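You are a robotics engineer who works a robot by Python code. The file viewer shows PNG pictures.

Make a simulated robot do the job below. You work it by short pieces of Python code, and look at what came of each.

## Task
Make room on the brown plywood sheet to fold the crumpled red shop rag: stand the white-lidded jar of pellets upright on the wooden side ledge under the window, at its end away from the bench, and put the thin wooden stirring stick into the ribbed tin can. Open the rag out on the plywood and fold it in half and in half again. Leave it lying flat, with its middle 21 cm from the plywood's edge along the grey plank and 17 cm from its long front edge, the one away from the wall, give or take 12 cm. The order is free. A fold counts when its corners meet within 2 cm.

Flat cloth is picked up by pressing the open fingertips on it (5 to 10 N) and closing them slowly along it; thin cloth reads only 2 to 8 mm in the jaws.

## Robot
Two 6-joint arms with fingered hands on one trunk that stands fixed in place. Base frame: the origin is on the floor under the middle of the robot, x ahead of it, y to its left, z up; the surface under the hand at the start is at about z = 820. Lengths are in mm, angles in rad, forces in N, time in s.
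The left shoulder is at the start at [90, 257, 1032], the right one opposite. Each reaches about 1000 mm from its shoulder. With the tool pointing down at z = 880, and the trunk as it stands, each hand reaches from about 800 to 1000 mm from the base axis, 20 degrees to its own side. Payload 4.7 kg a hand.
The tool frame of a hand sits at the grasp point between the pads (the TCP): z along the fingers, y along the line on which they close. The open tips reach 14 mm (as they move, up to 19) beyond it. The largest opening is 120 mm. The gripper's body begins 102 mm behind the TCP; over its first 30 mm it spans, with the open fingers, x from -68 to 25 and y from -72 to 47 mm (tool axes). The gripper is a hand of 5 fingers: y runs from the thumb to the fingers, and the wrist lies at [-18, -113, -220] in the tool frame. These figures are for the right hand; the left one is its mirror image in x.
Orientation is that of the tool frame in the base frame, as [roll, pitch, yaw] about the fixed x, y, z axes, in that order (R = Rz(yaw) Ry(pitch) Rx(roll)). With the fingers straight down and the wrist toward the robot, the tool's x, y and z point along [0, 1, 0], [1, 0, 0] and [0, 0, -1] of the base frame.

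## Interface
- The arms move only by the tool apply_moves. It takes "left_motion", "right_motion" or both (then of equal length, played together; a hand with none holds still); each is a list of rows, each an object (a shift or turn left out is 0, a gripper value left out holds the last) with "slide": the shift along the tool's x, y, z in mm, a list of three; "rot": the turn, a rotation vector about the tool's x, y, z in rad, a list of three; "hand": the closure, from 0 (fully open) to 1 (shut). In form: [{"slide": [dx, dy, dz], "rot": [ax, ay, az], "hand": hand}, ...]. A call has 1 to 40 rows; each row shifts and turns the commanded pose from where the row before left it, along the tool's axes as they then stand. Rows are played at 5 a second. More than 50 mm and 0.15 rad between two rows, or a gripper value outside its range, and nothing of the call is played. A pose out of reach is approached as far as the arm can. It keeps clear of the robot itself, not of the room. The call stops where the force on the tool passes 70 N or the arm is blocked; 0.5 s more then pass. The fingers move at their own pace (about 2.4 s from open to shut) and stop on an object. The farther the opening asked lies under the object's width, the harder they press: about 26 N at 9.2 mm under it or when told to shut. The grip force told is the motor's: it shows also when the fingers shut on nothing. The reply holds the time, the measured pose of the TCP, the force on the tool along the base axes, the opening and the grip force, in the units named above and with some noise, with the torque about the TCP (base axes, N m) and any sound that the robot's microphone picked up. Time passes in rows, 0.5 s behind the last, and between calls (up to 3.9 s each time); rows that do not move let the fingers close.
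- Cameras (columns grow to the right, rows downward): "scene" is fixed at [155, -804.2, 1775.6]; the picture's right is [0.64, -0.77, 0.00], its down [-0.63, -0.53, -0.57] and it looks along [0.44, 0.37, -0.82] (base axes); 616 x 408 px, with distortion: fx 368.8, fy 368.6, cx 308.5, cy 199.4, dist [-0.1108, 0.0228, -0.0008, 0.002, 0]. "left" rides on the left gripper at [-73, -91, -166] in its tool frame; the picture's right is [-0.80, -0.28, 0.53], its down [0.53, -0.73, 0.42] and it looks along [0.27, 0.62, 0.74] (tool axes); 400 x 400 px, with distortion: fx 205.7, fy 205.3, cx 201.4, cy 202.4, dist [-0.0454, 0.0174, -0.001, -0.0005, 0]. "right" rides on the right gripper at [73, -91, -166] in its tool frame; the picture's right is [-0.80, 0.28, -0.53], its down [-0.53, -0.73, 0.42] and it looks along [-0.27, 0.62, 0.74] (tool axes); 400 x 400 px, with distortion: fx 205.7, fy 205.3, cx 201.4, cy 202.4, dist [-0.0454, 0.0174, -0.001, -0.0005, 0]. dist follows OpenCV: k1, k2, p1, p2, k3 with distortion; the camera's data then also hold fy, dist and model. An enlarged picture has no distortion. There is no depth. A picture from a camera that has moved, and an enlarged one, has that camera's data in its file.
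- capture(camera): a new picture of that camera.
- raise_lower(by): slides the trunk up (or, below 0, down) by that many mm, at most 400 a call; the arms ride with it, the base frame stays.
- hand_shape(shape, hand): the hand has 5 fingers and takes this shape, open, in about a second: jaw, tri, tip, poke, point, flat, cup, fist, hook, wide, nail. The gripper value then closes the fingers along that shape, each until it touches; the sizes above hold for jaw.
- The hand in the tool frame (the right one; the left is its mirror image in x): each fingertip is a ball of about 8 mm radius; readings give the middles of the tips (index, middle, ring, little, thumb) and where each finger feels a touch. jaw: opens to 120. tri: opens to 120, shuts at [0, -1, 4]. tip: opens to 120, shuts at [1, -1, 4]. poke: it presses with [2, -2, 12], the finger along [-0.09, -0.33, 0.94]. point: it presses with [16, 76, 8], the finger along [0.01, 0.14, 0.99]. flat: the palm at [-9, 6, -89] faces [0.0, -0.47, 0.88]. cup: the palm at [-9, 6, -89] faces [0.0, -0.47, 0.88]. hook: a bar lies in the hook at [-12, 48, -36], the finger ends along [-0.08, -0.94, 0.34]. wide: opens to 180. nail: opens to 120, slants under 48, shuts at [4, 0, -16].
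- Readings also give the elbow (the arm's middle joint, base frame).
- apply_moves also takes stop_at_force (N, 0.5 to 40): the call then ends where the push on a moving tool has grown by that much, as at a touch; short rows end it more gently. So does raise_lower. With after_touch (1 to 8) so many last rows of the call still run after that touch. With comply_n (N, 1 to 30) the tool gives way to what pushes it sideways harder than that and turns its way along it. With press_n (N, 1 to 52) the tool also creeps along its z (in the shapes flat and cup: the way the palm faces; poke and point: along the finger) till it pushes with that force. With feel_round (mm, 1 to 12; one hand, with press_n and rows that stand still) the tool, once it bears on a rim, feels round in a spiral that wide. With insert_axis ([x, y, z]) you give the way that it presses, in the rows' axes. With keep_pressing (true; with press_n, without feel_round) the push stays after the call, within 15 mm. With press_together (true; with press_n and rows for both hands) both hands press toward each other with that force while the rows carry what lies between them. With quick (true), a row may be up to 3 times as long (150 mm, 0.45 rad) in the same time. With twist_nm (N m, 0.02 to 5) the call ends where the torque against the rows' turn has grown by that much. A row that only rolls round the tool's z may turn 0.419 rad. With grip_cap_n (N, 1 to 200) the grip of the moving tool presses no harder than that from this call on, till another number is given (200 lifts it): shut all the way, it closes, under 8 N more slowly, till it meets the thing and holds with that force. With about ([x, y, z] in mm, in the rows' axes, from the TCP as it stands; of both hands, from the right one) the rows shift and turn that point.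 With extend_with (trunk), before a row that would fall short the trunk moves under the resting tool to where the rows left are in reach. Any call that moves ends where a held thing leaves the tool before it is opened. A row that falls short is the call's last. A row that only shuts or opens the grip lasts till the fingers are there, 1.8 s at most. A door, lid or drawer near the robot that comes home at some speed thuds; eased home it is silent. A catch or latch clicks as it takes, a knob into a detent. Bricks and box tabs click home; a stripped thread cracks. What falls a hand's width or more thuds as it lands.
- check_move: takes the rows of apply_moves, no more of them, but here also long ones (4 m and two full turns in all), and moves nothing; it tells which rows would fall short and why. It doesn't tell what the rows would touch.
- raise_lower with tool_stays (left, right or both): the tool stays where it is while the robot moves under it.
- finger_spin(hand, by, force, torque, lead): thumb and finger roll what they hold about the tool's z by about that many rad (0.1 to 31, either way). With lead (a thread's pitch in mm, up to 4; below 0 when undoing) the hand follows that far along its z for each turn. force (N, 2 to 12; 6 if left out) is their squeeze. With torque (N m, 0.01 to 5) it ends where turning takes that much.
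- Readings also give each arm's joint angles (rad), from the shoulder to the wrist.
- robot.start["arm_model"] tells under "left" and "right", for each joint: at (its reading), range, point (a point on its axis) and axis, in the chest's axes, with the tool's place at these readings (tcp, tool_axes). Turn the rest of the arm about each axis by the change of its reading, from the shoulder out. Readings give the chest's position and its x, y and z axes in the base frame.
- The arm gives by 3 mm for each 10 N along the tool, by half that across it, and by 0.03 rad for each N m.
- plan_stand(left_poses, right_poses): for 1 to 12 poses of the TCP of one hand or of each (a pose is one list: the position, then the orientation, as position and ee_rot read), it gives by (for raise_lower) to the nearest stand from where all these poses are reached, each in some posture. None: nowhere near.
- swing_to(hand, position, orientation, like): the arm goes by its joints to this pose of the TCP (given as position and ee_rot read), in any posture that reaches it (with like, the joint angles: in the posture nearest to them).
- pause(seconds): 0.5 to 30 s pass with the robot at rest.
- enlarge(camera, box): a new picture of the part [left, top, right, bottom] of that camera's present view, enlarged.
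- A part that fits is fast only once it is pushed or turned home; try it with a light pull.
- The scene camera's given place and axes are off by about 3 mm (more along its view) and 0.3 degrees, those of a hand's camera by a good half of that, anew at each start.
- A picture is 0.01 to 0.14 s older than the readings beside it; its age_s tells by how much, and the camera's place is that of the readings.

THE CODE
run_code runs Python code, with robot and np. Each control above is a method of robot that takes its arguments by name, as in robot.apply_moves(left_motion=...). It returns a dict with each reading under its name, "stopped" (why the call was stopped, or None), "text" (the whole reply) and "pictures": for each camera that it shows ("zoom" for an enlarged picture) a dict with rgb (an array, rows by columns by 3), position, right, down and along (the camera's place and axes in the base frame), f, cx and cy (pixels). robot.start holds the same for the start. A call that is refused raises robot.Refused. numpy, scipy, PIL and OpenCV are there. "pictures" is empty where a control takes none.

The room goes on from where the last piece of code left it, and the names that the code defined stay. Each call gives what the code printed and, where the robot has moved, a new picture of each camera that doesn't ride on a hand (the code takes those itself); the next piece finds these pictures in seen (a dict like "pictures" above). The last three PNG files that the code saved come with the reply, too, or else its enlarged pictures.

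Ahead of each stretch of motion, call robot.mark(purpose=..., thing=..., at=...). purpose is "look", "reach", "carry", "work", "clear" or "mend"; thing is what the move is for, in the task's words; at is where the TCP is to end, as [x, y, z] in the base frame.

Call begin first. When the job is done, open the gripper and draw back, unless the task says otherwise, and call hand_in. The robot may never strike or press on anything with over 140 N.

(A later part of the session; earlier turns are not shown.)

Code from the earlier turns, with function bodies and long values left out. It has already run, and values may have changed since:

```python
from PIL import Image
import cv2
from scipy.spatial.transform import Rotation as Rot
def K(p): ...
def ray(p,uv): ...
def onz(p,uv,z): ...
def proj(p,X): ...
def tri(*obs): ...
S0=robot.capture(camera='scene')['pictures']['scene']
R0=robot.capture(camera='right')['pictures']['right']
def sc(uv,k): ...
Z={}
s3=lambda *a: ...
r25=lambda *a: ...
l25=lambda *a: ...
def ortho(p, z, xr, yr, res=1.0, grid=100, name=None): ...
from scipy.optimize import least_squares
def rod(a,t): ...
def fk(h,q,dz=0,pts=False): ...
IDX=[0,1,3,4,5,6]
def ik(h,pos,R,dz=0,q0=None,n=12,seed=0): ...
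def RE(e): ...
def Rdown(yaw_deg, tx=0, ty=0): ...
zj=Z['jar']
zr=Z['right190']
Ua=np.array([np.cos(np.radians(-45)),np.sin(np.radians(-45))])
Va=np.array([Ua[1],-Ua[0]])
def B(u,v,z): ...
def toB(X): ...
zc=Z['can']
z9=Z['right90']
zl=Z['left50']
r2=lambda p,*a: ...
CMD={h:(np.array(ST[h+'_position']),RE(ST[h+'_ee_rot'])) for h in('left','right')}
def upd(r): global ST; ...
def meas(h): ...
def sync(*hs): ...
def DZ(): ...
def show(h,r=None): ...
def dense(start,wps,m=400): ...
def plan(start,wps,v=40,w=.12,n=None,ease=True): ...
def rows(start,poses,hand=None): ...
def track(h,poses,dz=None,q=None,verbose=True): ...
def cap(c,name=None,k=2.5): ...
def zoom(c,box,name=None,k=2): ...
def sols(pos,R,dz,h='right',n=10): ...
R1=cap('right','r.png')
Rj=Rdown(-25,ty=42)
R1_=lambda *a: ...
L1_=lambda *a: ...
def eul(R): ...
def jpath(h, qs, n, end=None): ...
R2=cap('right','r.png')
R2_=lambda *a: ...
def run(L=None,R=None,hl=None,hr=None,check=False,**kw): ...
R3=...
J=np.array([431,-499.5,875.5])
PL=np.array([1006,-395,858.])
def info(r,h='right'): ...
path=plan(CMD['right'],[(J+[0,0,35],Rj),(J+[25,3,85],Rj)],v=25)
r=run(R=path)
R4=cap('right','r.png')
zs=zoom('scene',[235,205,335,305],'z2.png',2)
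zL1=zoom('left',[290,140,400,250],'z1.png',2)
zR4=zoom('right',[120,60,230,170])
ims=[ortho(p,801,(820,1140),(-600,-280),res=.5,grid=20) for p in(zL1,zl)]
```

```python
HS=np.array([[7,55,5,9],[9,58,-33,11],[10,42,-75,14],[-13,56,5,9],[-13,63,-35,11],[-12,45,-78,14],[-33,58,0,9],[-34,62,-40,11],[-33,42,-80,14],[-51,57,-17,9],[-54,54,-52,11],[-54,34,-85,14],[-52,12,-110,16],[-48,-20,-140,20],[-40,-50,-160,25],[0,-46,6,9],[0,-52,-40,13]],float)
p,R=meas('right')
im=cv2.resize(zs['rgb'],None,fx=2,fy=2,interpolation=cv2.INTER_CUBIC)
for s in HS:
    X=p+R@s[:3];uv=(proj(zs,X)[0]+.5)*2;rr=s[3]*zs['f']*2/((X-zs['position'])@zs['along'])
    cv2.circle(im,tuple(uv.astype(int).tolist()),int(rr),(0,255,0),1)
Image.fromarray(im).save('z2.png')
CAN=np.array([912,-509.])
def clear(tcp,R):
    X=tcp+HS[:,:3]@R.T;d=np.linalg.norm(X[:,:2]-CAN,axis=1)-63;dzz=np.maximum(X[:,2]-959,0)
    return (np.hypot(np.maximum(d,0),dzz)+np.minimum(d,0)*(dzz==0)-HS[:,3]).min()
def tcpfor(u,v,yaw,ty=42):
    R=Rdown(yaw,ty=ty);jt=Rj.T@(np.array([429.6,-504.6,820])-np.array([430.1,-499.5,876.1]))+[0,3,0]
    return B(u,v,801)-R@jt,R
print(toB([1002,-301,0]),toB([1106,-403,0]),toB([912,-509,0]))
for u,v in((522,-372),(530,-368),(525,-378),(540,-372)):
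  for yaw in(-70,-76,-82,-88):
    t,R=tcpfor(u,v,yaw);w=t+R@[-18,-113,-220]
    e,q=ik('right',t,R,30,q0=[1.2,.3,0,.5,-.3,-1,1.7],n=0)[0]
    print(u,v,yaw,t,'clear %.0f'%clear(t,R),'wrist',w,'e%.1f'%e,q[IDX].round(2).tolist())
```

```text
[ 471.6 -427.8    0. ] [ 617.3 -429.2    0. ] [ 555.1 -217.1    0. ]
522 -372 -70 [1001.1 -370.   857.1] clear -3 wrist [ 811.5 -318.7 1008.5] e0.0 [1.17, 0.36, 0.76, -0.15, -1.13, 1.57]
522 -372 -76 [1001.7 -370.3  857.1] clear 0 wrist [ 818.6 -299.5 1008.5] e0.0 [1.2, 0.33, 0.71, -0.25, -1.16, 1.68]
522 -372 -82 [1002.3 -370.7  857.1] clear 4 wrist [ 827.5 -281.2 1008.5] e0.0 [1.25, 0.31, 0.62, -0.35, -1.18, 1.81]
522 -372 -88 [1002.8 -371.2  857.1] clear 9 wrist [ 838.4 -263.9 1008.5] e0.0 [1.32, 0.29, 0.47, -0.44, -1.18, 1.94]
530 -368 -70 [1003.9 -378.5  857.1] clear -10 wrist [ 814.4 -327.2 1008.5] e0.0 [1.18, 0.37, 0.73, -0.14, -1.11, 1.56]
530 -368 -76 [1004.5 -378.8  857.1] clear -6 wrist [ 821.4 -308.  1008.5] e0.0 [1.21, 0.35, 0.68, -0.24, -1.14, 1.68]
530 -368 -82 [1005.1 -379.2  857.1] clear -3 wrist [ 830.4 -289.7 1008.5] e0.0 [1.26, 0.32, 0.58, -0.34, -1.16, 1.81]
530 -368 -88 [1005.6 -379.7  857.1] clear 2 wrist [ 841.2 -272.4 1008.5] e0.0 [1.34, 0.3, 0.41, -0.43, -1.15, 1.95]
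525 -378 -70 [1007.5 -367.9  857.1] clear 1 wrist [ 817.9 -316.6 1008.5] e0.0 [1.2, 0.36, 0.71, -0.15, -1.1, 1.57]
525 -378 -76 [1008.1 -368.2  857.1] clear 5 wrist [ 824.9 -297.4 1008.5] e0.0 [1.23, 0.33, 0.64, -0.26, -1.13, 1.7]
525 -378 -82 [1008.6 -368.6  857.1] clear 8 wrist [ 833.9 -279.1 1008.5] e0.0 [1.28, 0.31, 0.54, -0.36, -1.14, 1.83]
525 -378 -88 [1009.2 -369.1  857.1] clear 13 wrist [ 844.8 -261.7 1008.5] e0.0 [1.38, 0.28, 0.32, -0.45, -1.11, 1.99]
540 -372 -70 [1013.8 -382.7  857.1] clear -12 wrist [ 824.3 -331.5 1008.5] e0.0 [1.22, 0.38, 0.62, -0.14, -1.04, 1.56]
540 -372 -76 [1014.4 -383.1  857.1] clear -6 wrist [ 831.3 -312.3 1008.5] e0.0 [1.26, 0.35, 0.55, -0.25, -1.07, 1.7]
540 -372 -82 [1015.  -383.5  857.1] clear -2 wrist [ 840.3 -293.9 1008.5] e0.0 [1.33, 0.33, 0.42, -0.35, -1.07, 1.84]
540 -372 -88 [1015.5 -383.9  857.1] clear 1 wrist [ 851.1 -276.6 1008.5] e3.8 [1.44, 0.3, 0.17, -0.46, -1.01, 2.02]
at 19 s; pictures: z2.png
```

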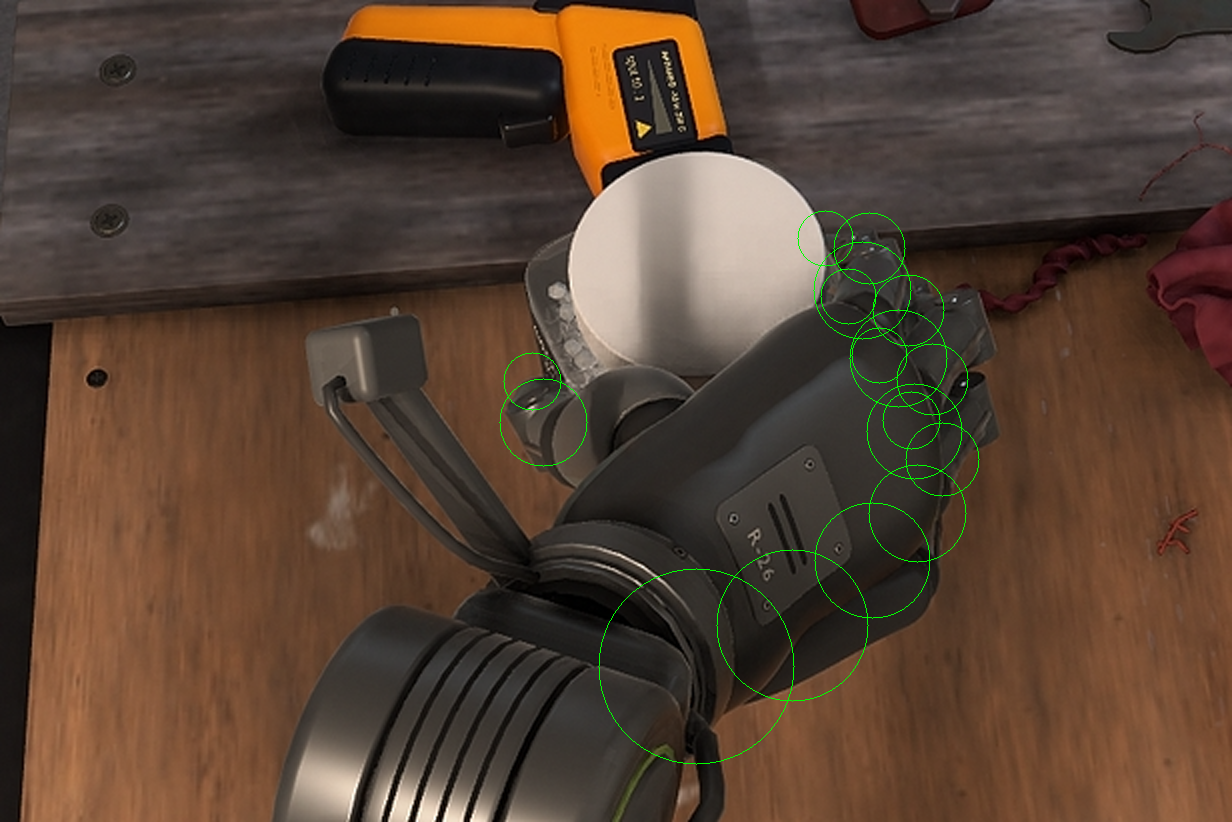

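```python
def patch(p,X,hw=22,res=.5): 
    return ortho(p,X[2],(X[0]-hw,X[0]+hw),(X[1]-hw,X[1]+hw),res=res,grid=0)
def match(pa,pb,X,hw=16,sw=14,res=.5):
    a=cv2.GaussianBlur(patch(pa,X,hw,res),(0,0),2).astype(np.float32);b=cv2.GaussianBlur(patch(pb,X,hw+sw,res),(0,0),2).astype(np.float32)
    m=cv2.matchTemplate(b,a,cv2.TM_CCOEFF_NORMED);i,j=np.unravel_index(m.argmax(),m.shape)
    return np.array([X[0]+sw-i*res,X[1]+sw-j*res,X[2]]),m.max()
FE={'hole':[362,-300,820],'stain':[380,-401,820],'dot':[398,-605,820],'blob':[364,-685,820],'dark':[314,-760,820],'thread':[563,-630,820],'twist':[588,-522,822],'scr1':[405,-252,840],'scr2':[453,-205,840],'stain3':[465,-730,820],'wrench':[718,-490,842],'drip':[394,-643,820]}
FE={k:np.array(v,float) for k,v in FE.items()}
views={'R0':R0,'R1':R1,'R2':R2,'R3':R3,'R4':R4}
Sref=cap('scene')
OBS=[];tiles=[]
SZ={'a':zj,'b':Z['rag'],'c':zs}
for k,X in FE.items():
    ref=None
    for pz in (zj,Z['rag'],zs,S0):
        uv=proj(pz,X)[0]
        if 15<uv[0]<601 and 15<uv[1]<396: ref=pz;break
    row=[patch(ref,X)];ob=[]
    for n,p in views.items():
        uv=proj(p,X)[0]
        Xm,c=match(ref,p,X) if (8<uv.min() and uv.max()<392) else (X,0)
        row.append(patch(p,Xm))
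        if c>.72: ob.append((n,proj(p,Xm)[0]))
        print(k,n,(Xm-X)[:2],'%.2f'%c,end=' | ')
    print();tiles.append(np.vstack(row))
    if ob: OBS.append((k,X,proj(S0,X)[0],ob))
Image.fromarray(np.hstack(tiles)).save('o1.png')
```

```text
hole R0 [5.  8.5] 0.95 | hole R1 [ 3.5 11.5] 0.89 | hole R2 [0. 0.] 0.00 | hole R3 [ 1.5 10. ] 0.95 | hole R4 [0. 0.] 0.00 | 
stain R0 [5. 8.] 0.97 | stain R1 [ 3.5 10.5] 0.94 | stain R2 [0. 0.] 0.00 | stain R3 [2.5 9. ] 0.93 | stain R4 [3.  8.5] 0.91 | 
dot R0 [6.5 8. ] 0.81 | dot R1 [ 5.  10.5] 0.91 | dot R2 [4. 7.] 0.97 | dot R3 [3.  9.5] 0.66 | dot R4 [4.  7.5] 0.96 | 
blob R0 [12.5 14. ] 0.29 | blob R1 [ 5.5 11. ] 0.87 | blob R2 [0. 0.] 0.00 | blob R3 [0. 0.] 0.00 | blob R4 [  3.5 -12.5] 0.19 | 
dark R0 [6. 5.] 0.97 | dark R1 [-2.   6.5] 0.55 | dark R2 [0. 0.] 0.00 | dark R3 [0. 0.] 0.00 | dark R4 [0. 0.] 0.00 | 
thread R0 [6.5 7.5] 0.68 | thread R1 [ 9.  11.5] 0.84 | thread R2 [14. -1.] 0.19 | thread R3 [-14.  -7.] 0.27 | thread R4 [-14.   4.] 0.20 | 
twist R0 [ 6.5 10.5] 0.69 | twist R1 [ 6.  12.5] 0.75 | twist R2 [ 14. -14.] 0.31 | twist R3 [ 14. -14.] 0.17 | twist R4 [ 5.5 14. ] 0.22 | 
scr1 R0 [ 4.  10.5] 0.97 | scr1 R1 [ 4.  13.5] 0.95 | scr1 R2 [0. 0.] 0.00 | scr1 R3 [0. 0.] 0.00 | scr1 R4 [3.5 9. ] 0.99 | 
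scr2 R0 [ 6. 12.] 0.80 | scr2 R1 [ 6. 14.] 0.67 | scr2 R2 [ 5.  10.5] 0.64 | scr2 R3 [0. 0.] 0.00 | scr2 R4 [14.   1.5] 0.58 | 
stain3 R0 [-11.5  -1. ] 0.05 | stain3 R1 [ 6. 11.] 0.85 | stain3 R2 [5. 7.] 0.96 | stain3 R3 [14.  7.] 0.15 | stain3 R4 [-13.5  -2. ] 0.15 | 
wrench R0 [ 5.5 12.5] 0.94 | wrench R1 [ 6.5 14. ] 0.92 | wrench R2 [ 6.5 10.5] 0.97 | wrench R3 [ 4.5 10.5] 0.96 | wrench R4 [ -6.5 -13. ] 0.46 | 
drip R0 [ -5. -14.] 0.04 | drip R1 [ 5.5 10.5] 0.77 | drip R2 [4.5 7. ] 0.94 | drip R3 [-5.  -6.5] 0.29 | drip R4 [4.5 8. ] 0.66 |
at 19 s; pictures: o1.png
```

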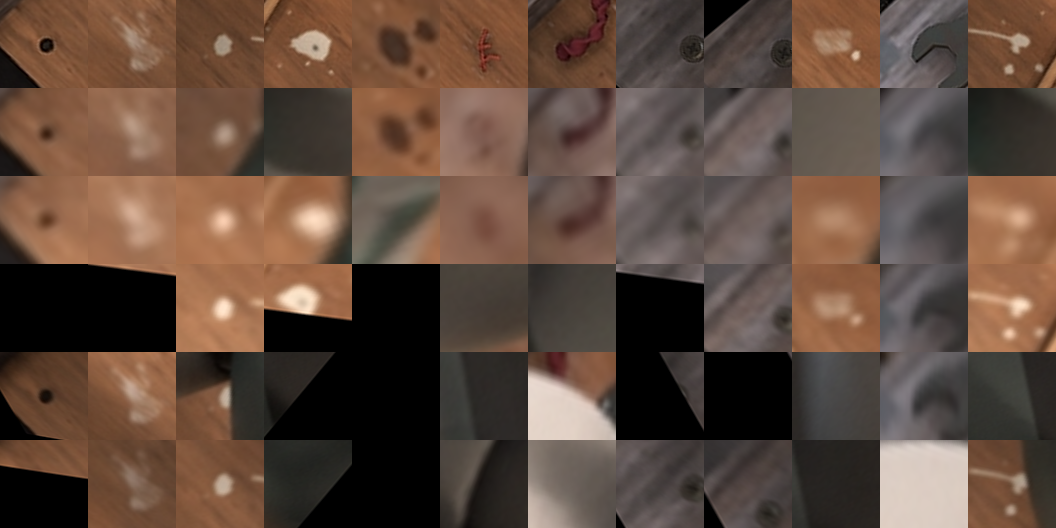

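```python
def adj(p,x):
    q=dict(p);A=np.stack([p['right'],p['down'],p['along']],1)
    U_,_,V_=np.linalg.svd(A);A=U_@V_
    A2=A@Rot.from_rotvec(x[3:]*1e-3).as_matrix();q['position']=np.array(p['position'])+A@x[:3];q['right'],q['down'],q['along']=A2.T;return q
pts=[];obs=[]
for k,X,uv,ob in OBS:
    i=len(pts);pts.append(X);obs.append((i,'s',S0,uv,.3))
    for n,u in ob: obs.append((i,'r',views[n],u,.5))
def addpt(X,l):
    i=len(pts);pts.append(np.array(X,float))
    for c,p,uv,s in l: obs.append((i,c,p,np.array(uv,float),s))
addpt([975,-509,959],[('s',zc,(372,111),1.5),('r',z9,sc((549,200),2),1.5),('l',zl,sc((602,208),2),1.5),('l',zL1,sc((496,210),2),1.5)])
addpt([972,-525,959],[('s',zc,(388,122),1.5),('r',z9,sc((564,216),2),1.5),('l',zl,sc((646,180),2),1.5),('l',zL1,sc((528,192),2),1.5)])
addpt([1002,-301,801],[('s',zc,(153,112),2),('r',z9,sc((213,156),2),2),('l',zl,sc((162,683),2),2),('l',zL1,sc((107,514),2),2),('r',R2,sc((336,446),2.5),1)])
addpt([429,-504,936],[('s',zj,(240,95.5),1.5),('r',zr,sc((396,346),2),2),('r',R2,sc((558,918),2.5),2)])
pts=np.array(pts);ci={'s':0,'r':6,'l':12}
def res(x):
    P=x[18:].reshape(-1,3);o=[]
    for i,c,p,uv,s in obs: o+=list((proj(adj(p,x[ci[c]:ci[c]+6]),P[i])[0]-uv)/s)
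    o+=list(x[:3]/[3,3,5])+list(x[3:6]/5.2)+list(x[6:9]/1.8)+list(x[9:12]/3)+list(x[12:15]/1.8)+list(x[15:18]/3)
    return np.array(o)
sol=least_squares(res,np.r_[np.zeros(18),pts.ravel()],loss='soft_l1')
CAL={c:sol.x[i:i+6] for c,i in ci.items()};print(CAL,np.sqrt((sol.fun**2).mean()));print(sol.x[18:].reshape(-1,3))
_cap,_zoom=cap,zoom
def cap(c,name=None,k=2.5): return adj(_cap(c,name,k),CAL[c[0]])
def zoom(c,box,name=None,k=2): return adj(_zoom(c,box,name,k),CAL[c[0]])
def overlay(z,HS,name):
    p,R=meas('right');im=cv2.resize(z['rgb'],None,fx=2,fy=2,interpolation=cv2.INTER_CUBIC)
    for s in HS:
        X=p+R@s[:3];uv=(proj(z,X)[0]+.5)*2;rr=s[3]*z['f']*2/((X-z['position'])@z['along'])
        cv2.circle(im,tuple(uv.astype(int).tolist()),int(rr),(0,255,0),1)
    Image.fromarray(im).save(name)
overlay(adj(zs,CAL['s']),HS,'z2.png')
```

```text
{'s': array([-0.4, -2.5,  1.7,  4.6, -4.6, -0.1]), 'r': array([-1.7, -0.3, -0. , -3.8,  2.4, -0.4]), 'l': array([-0.2, -0.3, -0.3,  0.3, -0.2,  0.2])} 0.4216902779885542
[[ 362.8 -292.1  823.9]
 [ 381.6 -392.6  823.4]
 [ 400.7 -596.3  821.8]
 [ 367.3 -676.3  818.2]
 [ 316.4 -752.   824.6]
 [ 566.9 -620.6  819.1]
 [ 592.1 -511.8  820.2]
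 [ 407.9 -241.5  839.4]
 [ 455.2 -195.5  842.7]
 [ 467.9 -721.4  821.2]
 [ 723.2 -478.9  839.9]
 [ 396.7 -634.6  821.2]
 [ 972.7 -510.   956.5]
 [ 971.5 -525.5  956.5]
 [1001.7 -300.8  797.5]
 [ 427.4 -503.1  938.9]]
at 19 s; pictures: z2.png
```

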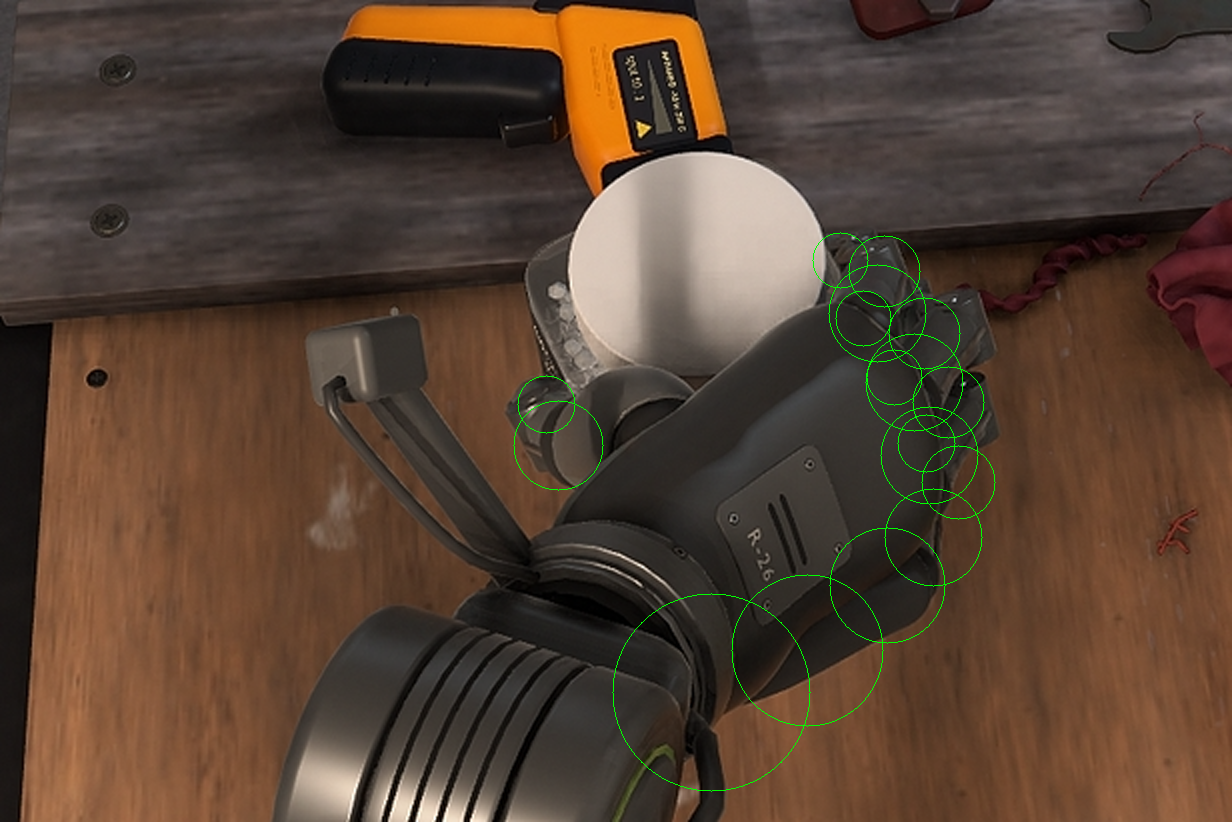

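```python
HS[4]=[-13,72,-35,11];HS[7]=[-34,67,-40,11];HS[10]=[-53,51,-50,11];HS[11]=[-52,30,-85,14]
for u,v in((522,-376),(520,-380),(526,-380)):
  for yaw in(-76,-82,-88):
    t,R=tcpfor(u,v,yaw);w=t+R@[-18,-113,-220]
    e,q=ik('right',t,R,80,q0=[1.2,.3,0,.5,-.3,-1,1.7],n=0)[0]
    print(u,v,yaw,t,'clear %.0f'%clear(t,R),'wrist',w,'e%.1f'%e,q[IDX].round(2).tolist(),fk('right',q,80,pts=True)[3])
print('thermo',tri((adj(zs,CAL['s']),sc((645,95),2)),(adj(R4,CAL['r']),sc((333,582),2.5))))
t,R=tcpfor(522,-378,-84)
print(robot.plan_stand(right_poses=[t.tolist()+eul(R)])['text'])
Am=np.array([780,-350,1050.]);Rm=Rdown(-72,ty=42)
path=plan(CMD['right'],[(np.array([560,-460,1020.]),Rdown(-40,ty=42)),(Am,Rm)],v=38)
o=track('right',path[::2]);run(R=path,check=True)
for dz in(340,250,160,80): o=track('right',[(Am,Rm)],dz=dz,q=o[-1][2])
```

```text
522 -376 -76 [1004.5 -367.5  857.1] clear 8 wrist [ 821.4 -296.7 1008.5] e0.0 [1.17, 0.31, 0.63, -0.29, -1.06, 1.74] [ 496.6 -306.8  966.1]
522 -376 -82 [1005.1 -367.9  857.1] clear 11 wrist [ 830.4 -278.4 1008.5] e0.0 [1.23, 0.29, 0.52, -0.39, -1.08, 1.87] [ 503.7 -290.   985.1]
522 -376 -88 [1005.6 -368.4  857.1] clear 10 wrist [ 841.2 -261.  1008.5] e0.0 [1.33, 0.26, 0.28, -0.49, -1.04, 2.05] [ 514.1 -267.  1028.3]
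520 -380 -76 [1005.9 -363.3  857.1] clear 12 wrist [ 822.8 -292.5 1008.5] e0.0 [1.18, 0.3, 0.62, -0.3, -1.06, 1.75] [ 497.7 -303.5  968.5]
520 -380 -82 [1006.5 -363.7  857.1] clear 15 wrist [ 831.8 -274.1 1008.5] e0.0 [1.24, 0.28, 0.5, -0.4, -1.07, 1.88] [ 504.9 -286.5  988.7]
520 -380 -88 [1007.1 -364.1  857.1] clear 15 wrist [ 842.6 -256.8 1008.5] e0.2 [1.38, 0.26, 0.17, -0.51, -0.99, 2.09] [ 517.1 -258.4 1048.7]
526 -380 -76 [1010.2 -367.5  857.1] clear 10 wrist [ 827.  -296.7 1008.5] e0.0 [1.2, 0.31, 0.56, -0.3, -1.03, 1.75] [ 500.7 -303.   978.4]
526 -380 -82 [1010.8 -367.9  857.1] clear 13 wrist [ 836.  -278.4 1008.5] e0.0 [1.27, 0.29, 0.43, -0.4, -1.03, 1.9] [ 508.4 -284.8 1002.5]
526 -380 -88 [1011.3 -368.4  857.1] clear 13 wrist [ 846.9 -261.  1008.5] e3.8 [1.38, 0.26, 0.17, -0.51, -0.98, 2.09] [ 517.1 -261.2 1048.5]
thermo (array([ 549.8, -392.6,  884. ]), [1.2, 1.2])
by: None
[ 466.1 -493.5  967.9] e0 [-0.42, 1.21, 2.05, 0.97, -0.44, 1.14] mg0.46 el [ -16. -662. 1200.] wr [ 293. -587. 1120.]
[ 517.5 -476.3 1002.3] e0 [-0.25, 1.15, 2.13, 0.72, -0.7, 1.46] mg0.38 el [  25. -656. 1168.] wr [ 334. -546. 1154.]
[ 582.1 -450.9 1025.2] e0 [-0.01, 0.94, 2.16, 0.55, -1.07, 1.55] mg0.36 el [  98. -613. 1091.] wr [ 389. -490. 1177.]
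[ 647.9 -421.  1038.3] e0 [0.21, 0.69, 2.11, 0.32, -1.38, 1.53] mg0.40 el [ 188. -533. 1026.] wr [ 451. -427. 1190.]
[ 712.9 -387.8 1046.8] e0 [0.39, 0.45, 1.99, 0.03, -1.52, 1.51] mg0.48 el [ 269. -439. 1000.] wr [ 518. -361. 1199.]
[ 768.9 -356.5 1049.9] e0 [0.53, 0.28, 1.82, -0.21, -1.54, 1.53] mg0.46 el [ 324. -363. 1005.] wr [ 580. -303. 1202.]
every row is in reach
[ 780. -350. 1050.] e0 [0.55, 0.26, 1.78, -0.26, -1.54, 1.55] mg0.47 el [ 334. -350. 1009.] wr [ 592. -292. 1202.]
[ 780. -350. 1050.] e0 [0.69, 0.32, 1.85, -0.19, -1.74, 1.52] mg0.27 el [ 380. -367.  964.] wr [ 592. -292. 1202.]
[ 780. -350. 1050.] e0 [0.84, 0.4, 1.86, -0.12, -1.91, 1.5] mg0.09 el [ 425. -381.  934.] wr [ 592. -292. 1202.]
[ 780. -350. 1050.] e6 [0.99, 0.46, 1.83, -0.06, -2.01, 1.49] mg0.00 el [ 458. -390.  915.] wr [ 594. -294. 1198.]
at 19 s; pictures: scene
```

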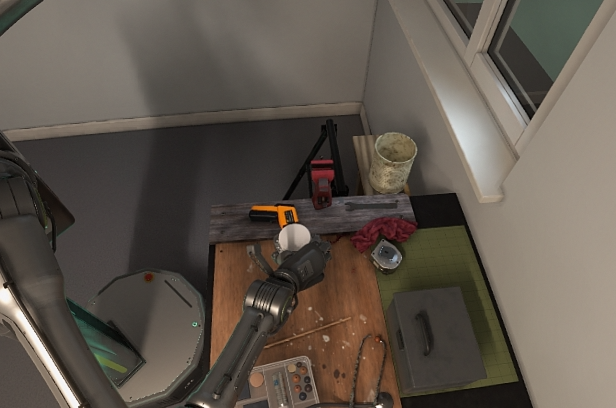

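```python
def chk(wps,h='right',start=None):
    ps=[];s=CMD[h]
    for w in wps: ps.append(w)
    r=robot.check_move(**{h+'_motion':rows(s,ps)});return r['text'].split('\n')[0][:260]
for u,v,yaw in((522,-378,-84),(522,-378,-78),(520,-378,-72),(520,-378,-64)):
  t,R=tcpfor(u,v,yaw)
  print(u,v,yaw,'clear %.0f'%clear(t,R),robot.plan_stand(right_poses=[t.tolist()+eul(R)])['text'])
  for dz in(30,80,120):
    print('  ',dz,chk([(np.array([560,-460,1020.]),Rdown(-40,ty=42)),(np.array([800,-350,1080.]),Rm),(t+[0,0,340-dz],R)]))
```

```text
522 -378 -84 clear 12 by: None
   30 every row is in reach
   80 every row is in reach
   120 every row is in reach
522 -378 -78 clear 11 by: None
   30 every row is in reach
   80 every row is in reach
   120 every row is in reach
520 -378 -72 clear 9 by: None
   30 every row is in reach
   80 every row is in reach
   120 every row is in reach
520 -378 -64 clear 1 by: None
   30 every row is in reach
   80 every row is in reach
   120 every row is in reach
at 19 s; pictures: scene
```

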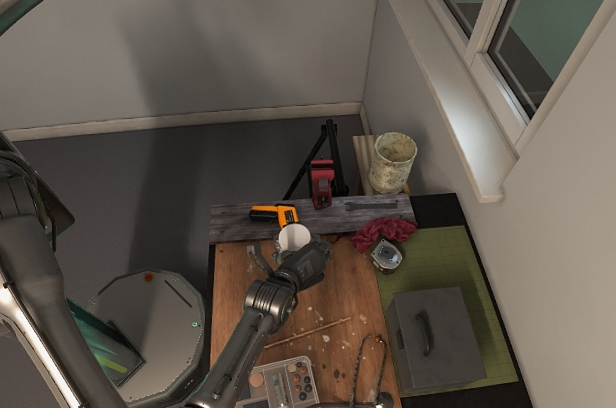

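```python
t,Rp=tcpfor(523,-377,-80);print(t,clear(t,Rp))
for d in([-30,0,0],[-60,0,0],[-100,0,0],[0,0,100],[0,0,250]):
    print(d,robot.plan_stand(right_poses=[(t+d).tolist()+eul(Rp)])['text'])
Am=np.array([930,-335,1040.])
path=plan(CMD['right'],[(np.array([560,-460,1020.]),Rdown(-40,ty=42)),(np.array([780,-355,1055.]),Rdown(-70,ty=42)),(Am,Rp)],v=38)
o=track('right',path[::2]);run(R=path,check=True)
for dz in(340,250,160,100): o=track('right',[(Am,Rp)],dz=dz,q=o[-1][2])
p2=plan((Am,Rp),[(t+[-8,14,110],Rp),(t+[0,8,40],Rp),(t,Rp)],v=30)
o=track('right',p2,dz=100,q=o[-1][2]);print([round(clear(*x)) for x in p2])
```

```text
[1006.3 -367.8  857.1] 10.437467293147634
[-30, 0, 0] by: None
[-60, 0, 0] by: -300.0
[-100, 0, 0] by: -300.0
[0, 0, 100] by: None
[0, 0, 250] by: None
[ 466.2 -493.4  967.9] e0 [-0.42, 1.21, 2.05, 0.96, -0.44, 1.14] mg0.46 el [ -16. -662. 1199.] wr [ 293. -586. 1120.]
[ 518.2 -475.8 1002.3] e0 [-0.25, 1.14, 2.13, 0.72, -0.7, 1.46] mg0.38 el [  26. -655. 1166.] wr [ 334. -545. 1154.]
[ 583.1 -449.8 1026.1] e0 [-0.01, 0.94, 2.16, 0.55, -1.08, 1.54] mg0.36 el [ 100. -612. 1090.] wr [ 390. -489. 1178.]
[ 646.7 -414.9 1040.8] e0 [0.21, 0.68, 2.12, 0.33, -1.38, 1.52] mg0.39 el [ 190. -531. 1025.] wr [ 450. -424. 1193.]
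[ 711.1 -379.7 1051. ] e0 [0.39, 0.45, 2.0, 0.05, -1.53, 1.49] mg0.48 el [ 270. -438. 1001.] wr [ 516. -359. 1203.]
[ 780.6 -354.9 1055. ] e0 [0.55, 0.29, 1.79, -0.2, -1.53, 1.53] mg0.47 el [ 334. -363. 1012.] wr [ 591. -303. 1207.]
[ 853.4 -341.7 1051.1] e0 [0.7, 0.23, 1.49, -0.32, -1.43, 1.63] mg0.57 el [ 385. -326. 1048.] wr [ 669. -274. 1203.]
[ 917.2 -335.4 1042.3] e0 [0.86, 0.21, 1.15, -0.41, -1.3, 1.76] mg0.61 el [ 430. -301. 1095.] wr [ 738. -254. 1194.]
every row is in reach
[ 930. -335. 1040.] e0 [0.89, 0.2, 1.07, -0.42, -1.27, 1.8] mg0.60 el [ 439. -296. 1107.] wr [ 752. -251. 1192.]
[ 930. -335. 1040.] e0 [0.98, 0.24, 1.16, -0.36, -1.43, 1.72] mg0.58 el [ 460. -304. 1052.] wr [ 752. -251. 1192.]
[ 930. -335. 1040.] e0 [1.09, 0.29, 1.19, -0.32, -1.56, 1.66] mg0.45 el [ 484. -308. 1012.] wr [ 752. -251. 1192.]
[ 930. -335. 1040.] e0 [1.18, 0.32, 1.17, -0.29, -1.63, 1.62] mg0.38 el [ 498. -309.  993.] wr [ 752. -251. 1192.]
[ 937.8 -336.9 1035.5] e0 [1.19, 0.32, 1.13, -0.29, -1.59, 1.63] mg0.41 el [ 500. -309.  996.] wr [ 760. -253. 1187.]
[ 954.  -340.8 1024.8] e0 [1.21, 0.32, 1.04, -0.29, -1.53, 1.65] mg0.48 el [ 502. -306. 1004.] wr [ 776. -257. 1177.]
[ 973.7 -345.8 1008. ] e0 [1.24, 0.32, 0.91, -0.29, -1.43, 1.68] mg0.58 el [ 505. -303. 1014.] wr [ 796. -262. 1160.]
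[ 989.8 -350.4  987.8] e0 [1.26, 0.32, 0.79, -0.3, -1.33, 1.71] mg0.67 el [ 507. -298. 1023.] wr [ 812. -267. 1140.]
[ 999.1 -354.2  963.6] e0 [1.26, 0.31, 0.7, -0.31, -1.26, 1.74] mg0.67 el [ 508. -296. 1023.] wr [ 821. -270. 1115.]
[1003.4 -356.4  937.7] e0 [1.25, 0.3, 0.65, -0.33, -1.2, 1.77] mg0.62 el [ 507. -294. 1018.] wr [ 826. -273. 1090.]
[1005.9 -358.3  911.5] e0 [1.24, 0.29, 0.6, -0.34, -1.14, 1.8] mg0.57 el [ 505. -292. 1011.] wr [ 828. -274. 1063.]
[1006.3 -361.6  885.4] e0 [1.22, 0.29, 0.56, -0.36, -1.09, 1.83] mg0.53 el [ 503. -292. 1003.] wr [ 828. -278. 1037.]
[1006.3 -365.6  866.1] e0 [1.21, 0.29, 0.53, -0.37, -1.05, 1.85] mg0.49 el [ 502. -292.  998.] wr [ 828. -282. 1018.]
[1006.3 -367.8  857.1] e0 [1.21, 0.28, 0.51, -0.38, -1.03, 1.86] mg0.47 el [ 501. -293.  997.] wr [ 828. -284. 1009.]
[62, 51, 38, 30, 21, 19, 19, 16, 12, 10]
at 19 s; pictures: scene
```

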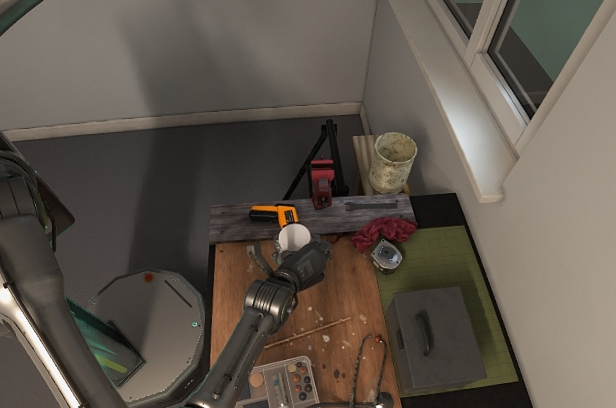

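```python
PL=t.copy()
robot.mark(purpose='carry',thing='white-lidded jar of pellets',at=PL.tolist())
r=run(R=path);info(r)
if not r['short'] and not r['stopped']:
    r=upd(robot.raise_lower(by=-240,tool_stays='right'));show('right');info(r)
    R5=cap('right','r.png');L5=cap('left','l.png')
```

```text
EXTRA {'right_touch': [[7.1, 44.9, 4.8], [-14.5, 44.9, 5.1], [-32.8, 45.5, -0.1], [-48.9, 44.1, -16.0], [-0.4, -41.8, 4.8]], "right joints allow a turn about the tool's z of": [1.047, -2.967]}
right pos [ 929.9 -337.9 1039.6] B [ 446.8 -350.7 1039.6] cmd-meas [0.1 2.9 0.4] rot err 0.003 F [0.7, 0.3, -4.4] open 84.0 grip 25.8 q [0.88, 0.2, 0.0, 1.11, -0.43, -1.3, 1.79] dz 339 stopped None
['right_ft_torque: [0.02, -0.02, 0.02]', 'right_fingertips: [[7.3, 49.4, 4.9], [-14.8, 51.0, 4.9], [-32.9, 53.0, 0.4], [-51.7, 50.6, -14.8], [-0.2, -48.9, 3.4]]', 'right_touch: [[7.1, 44.9, 4.8], [-14.5, 44.9, 5.1], [-32.8, 45.5, -0.1], [-48.9, 44.1, -16.0], [-0.4, -41.8, 4.8]]']
right pos [ 930.4 -338.4 1039.6] B [ 447.5 -350.7 1039.6] cmd-meas [-0.4  3.4  0.4] rot err 0.003 F [-0.3, 0.1, -4.2] open 84.0 grip 25.9 q [1.18, 0.32, 0.0, 1.21, -0.3, -1.65, 1.62] dz 103 stopped None
['right_ft_torque: [0.0, -0.04, 0.03]', 'right_fingertips: [[6.9, 49.2, 5.8], [-12.5, 50.6, 5.2], [-32.9, 53.0, 0.4], [-51.7, 50.6, -14.8], [-0.2, -48.9, 3.4]]', 'right_touch: [[6.8, 44.3, 5.2], [-13.1, 44.8, 4.6], [-32.8, 45.2, -0.1], [-49.8, 44.4, -13.8], [0.1, -42.7, 3.0]]']
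at 27 s; pictures: scene, r.png, l.png
```

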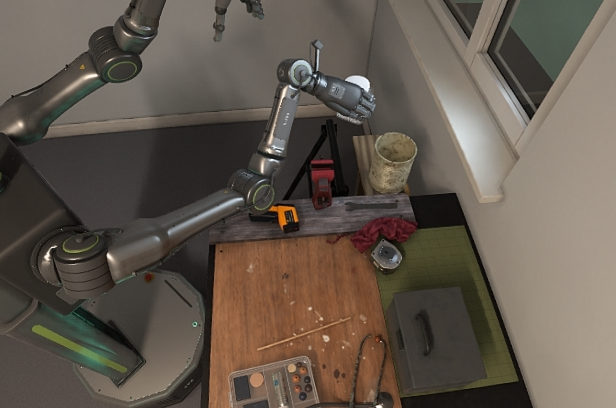

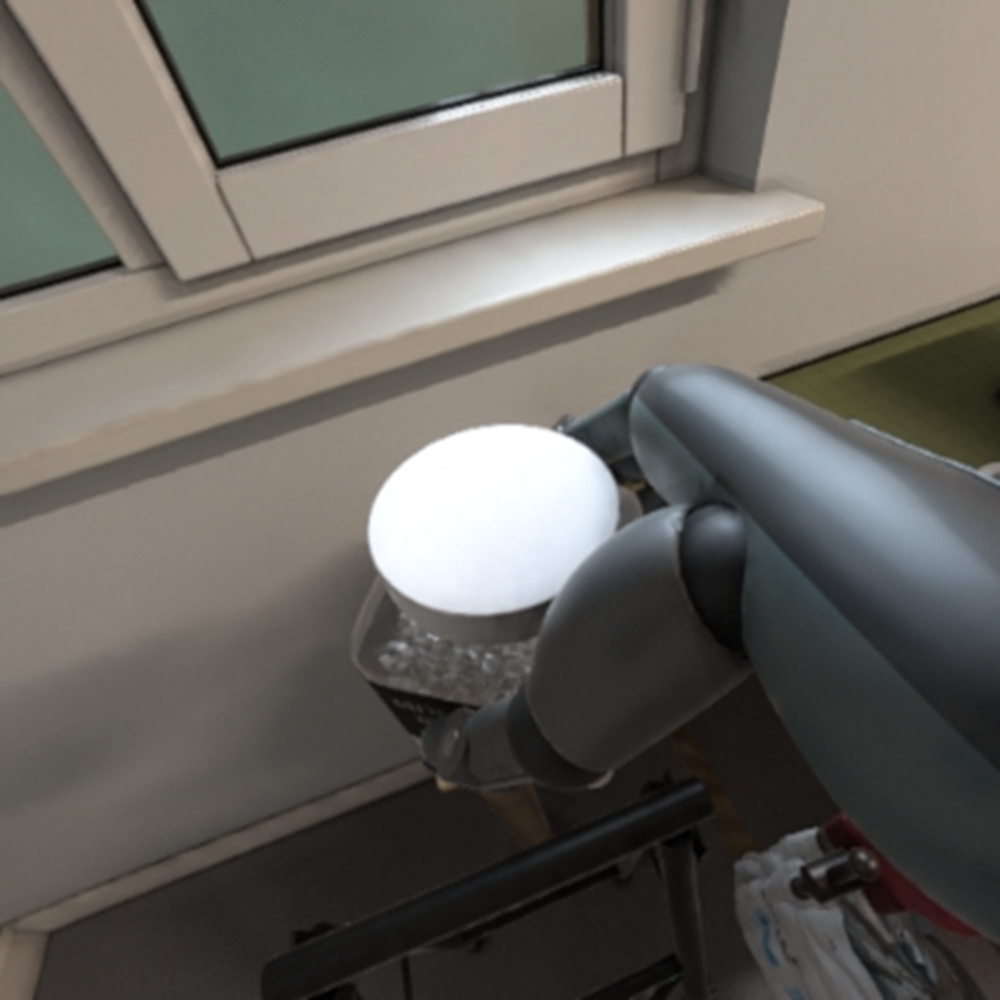

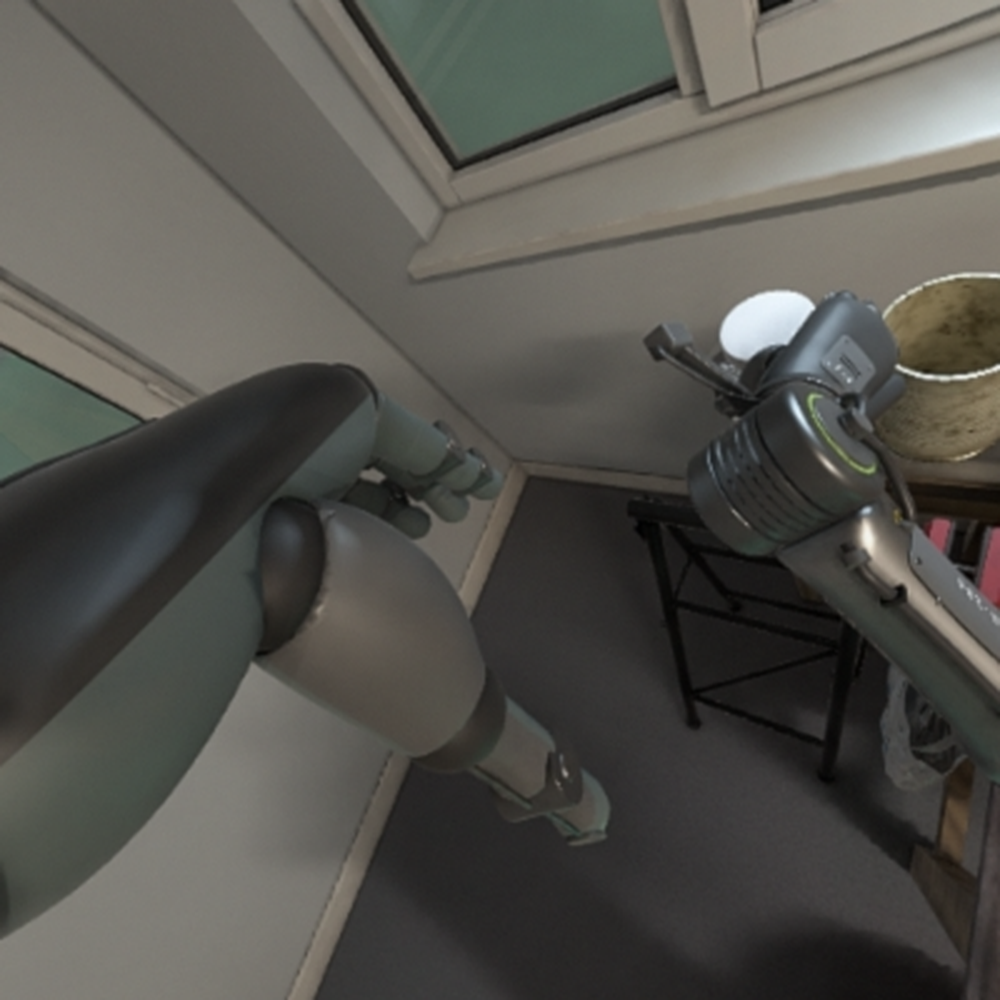

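```python
PL=t+np.array([1,0,0])   # the arm reads 3 mm to -y of its aim, which offsets the jar's settling
p2=plan(CMD['right'],[(PL+[-8,14,110],Rp),(PL+[0,8,50],Rp),(PL+[0,2,14],Rp)],v=30)
if run(R=p2,check=True):
    r=run(R=p2);info(r)
    zs=zoom('scene',[325,85,425,185],'z1.png',2);zl2=zoom('left',[270,100,400,230],'z2.png',2.5);R6=cap('right','r.png')
```

```text
every row is in reach
EXTRA {'right_touch': [[7.6, 44.5, 5.7], [-12.5, 44.5, 5.0], [-32.7, 44.5, -0.1], None, [0.6, -42.4, 3.4]], "right joints allow a turn about the tool's z of": [0.175, -1.222]}
right pos [1008.7 -368.9  869.8] B [ 524.4 -384.5  869.8] cmd-meas [-1.4  3.1  1.3] rot err 0.003 F [-0.2, -0.3, -4.7] open 84.1 grip 26.5 q [1.18, 0.29, 0.0, 0.61, -0.36, -1.09, 1.83] dz 103 stopped None
['right_ft_torque: [0.04, -0.02, 0.02]', 'right_fingertips: [[6.9, 49.2, 5.8], [-12.5, 50.6, 5.2], [-32.9, 53.0, 0.4], [-52.3, 51.5, -15.4], [-0.2, -48.9, 3.4]]', 'right_touch: [[7.6, 44.5, 5.7], [-12.5, 44.5, 5.0], [-32.7, 44.5, -0.1], -, [0.6, -42.4, 3.4]]']
at 30 s; pictures: scene, z1.png, z2.png, r.png
```

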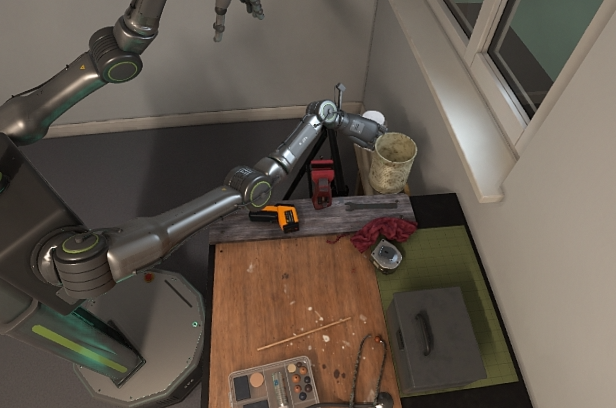

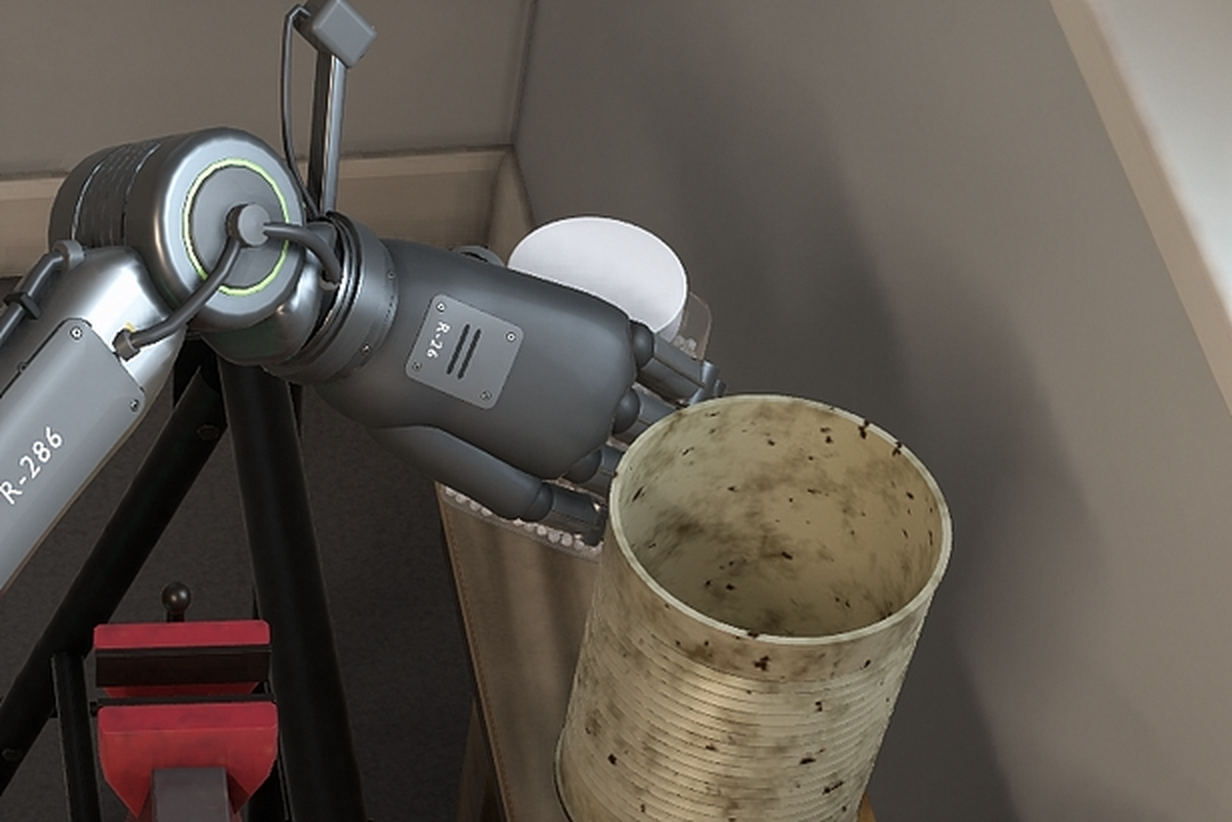

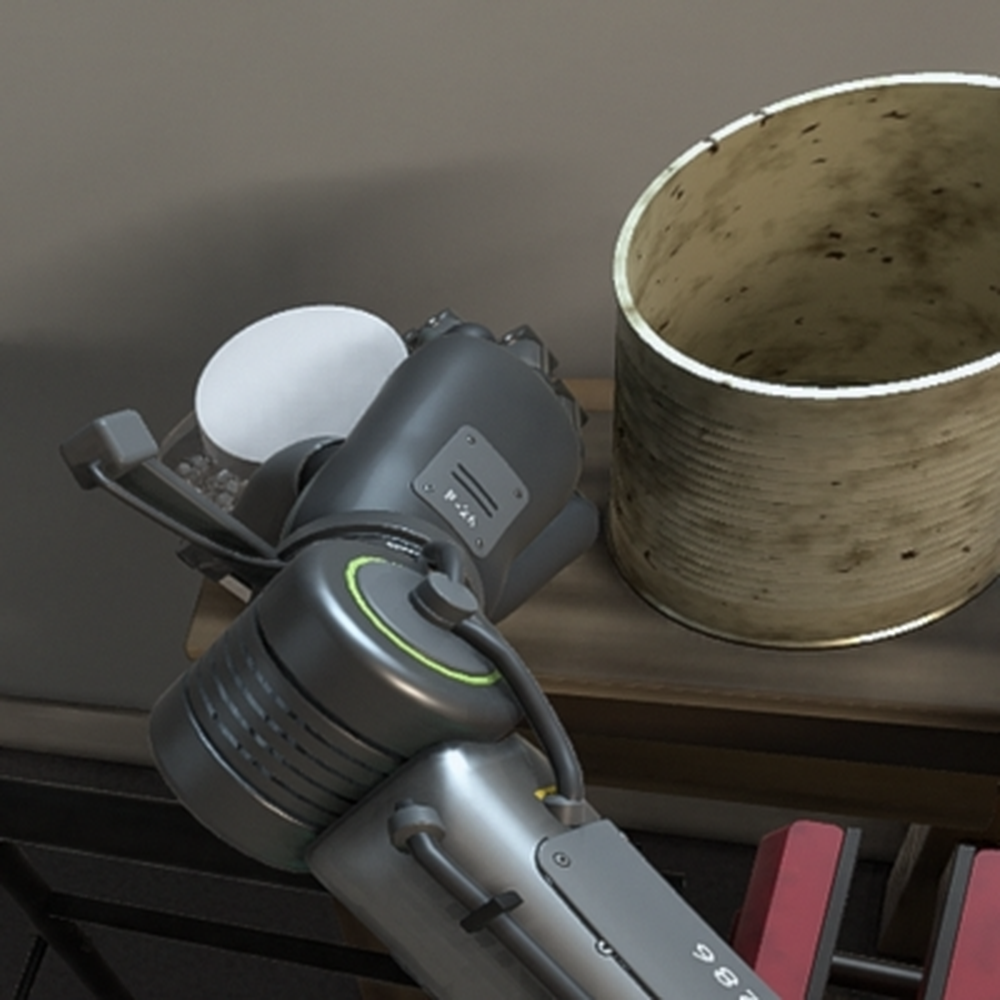

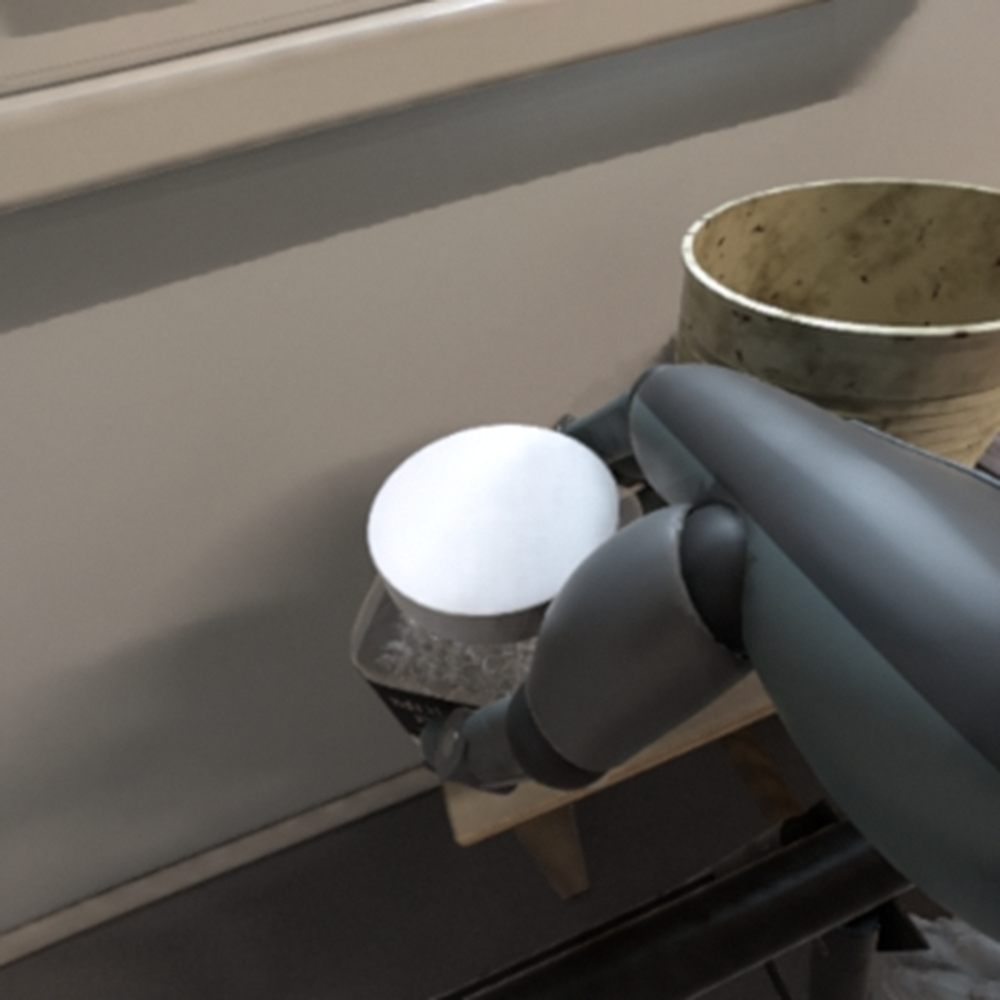

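```python
p0=CMD['right'][0];sh=np.r_[4*Ua+2*Va,0]
ps=[(p0+sh+[0,0,-6],Rp)]+[(p0+sh+[0,0,-6-2.5*i],Rp) for i in range(1,8)]
r=run(R=ps,stop_at_force=3.5);info(r)
R6=cap('right','r.png')
```

```text
EXTRA {'right_touch': [[8.0, 43.8, 4.3], [-13.7, 45.0, 5.1], [-32.4, 45.4, 0.0], None, [-0.2, -42.4, 4.4]], "right joints allow a turn about the tool's z of": [0.0, -1.222], 'stopped in row 8 (right hand)': "the force on the tool changed by as much as was asked; the commanded pose now lies on the row's line, as far along as the tool got"}
right pos [1008.8 -371.6  849.9] B [ 526.4 -382.7  849.9] cmd-meas [0. 0. 0.] rot err 0.000 F [1.1, 0.8, -1.9] open 84.1 grip 26.0 q [1.18, 0.29, 0.0, 0.55, -0.38, -1.04, 1.86] dz 103 stopped stopped in row 8 (right hand): the force on the tool changed by as much as was asked; the commanded pose now lies on the row's line, as far along as the tool got
['right_ft_torque: [-0.09, 0.02, -0.01]', 'right_fingertips: [[7.1, 48.6, 4.9], [-12.5, 50.6, 5.2], [-32.9, 53.0, 0.4], [-52.3, 51.5, -15.4], [-0.2, -48.9, 3.4]]', 'right_touch: [[8.0, 43.8, 4.3], [-13.7, 45.0, 5.1], [-32.4, 45.4, 0.0], -, [-0.2, -42.4, 4.4]]']
at 32 s; pictures: scene, r.png
```

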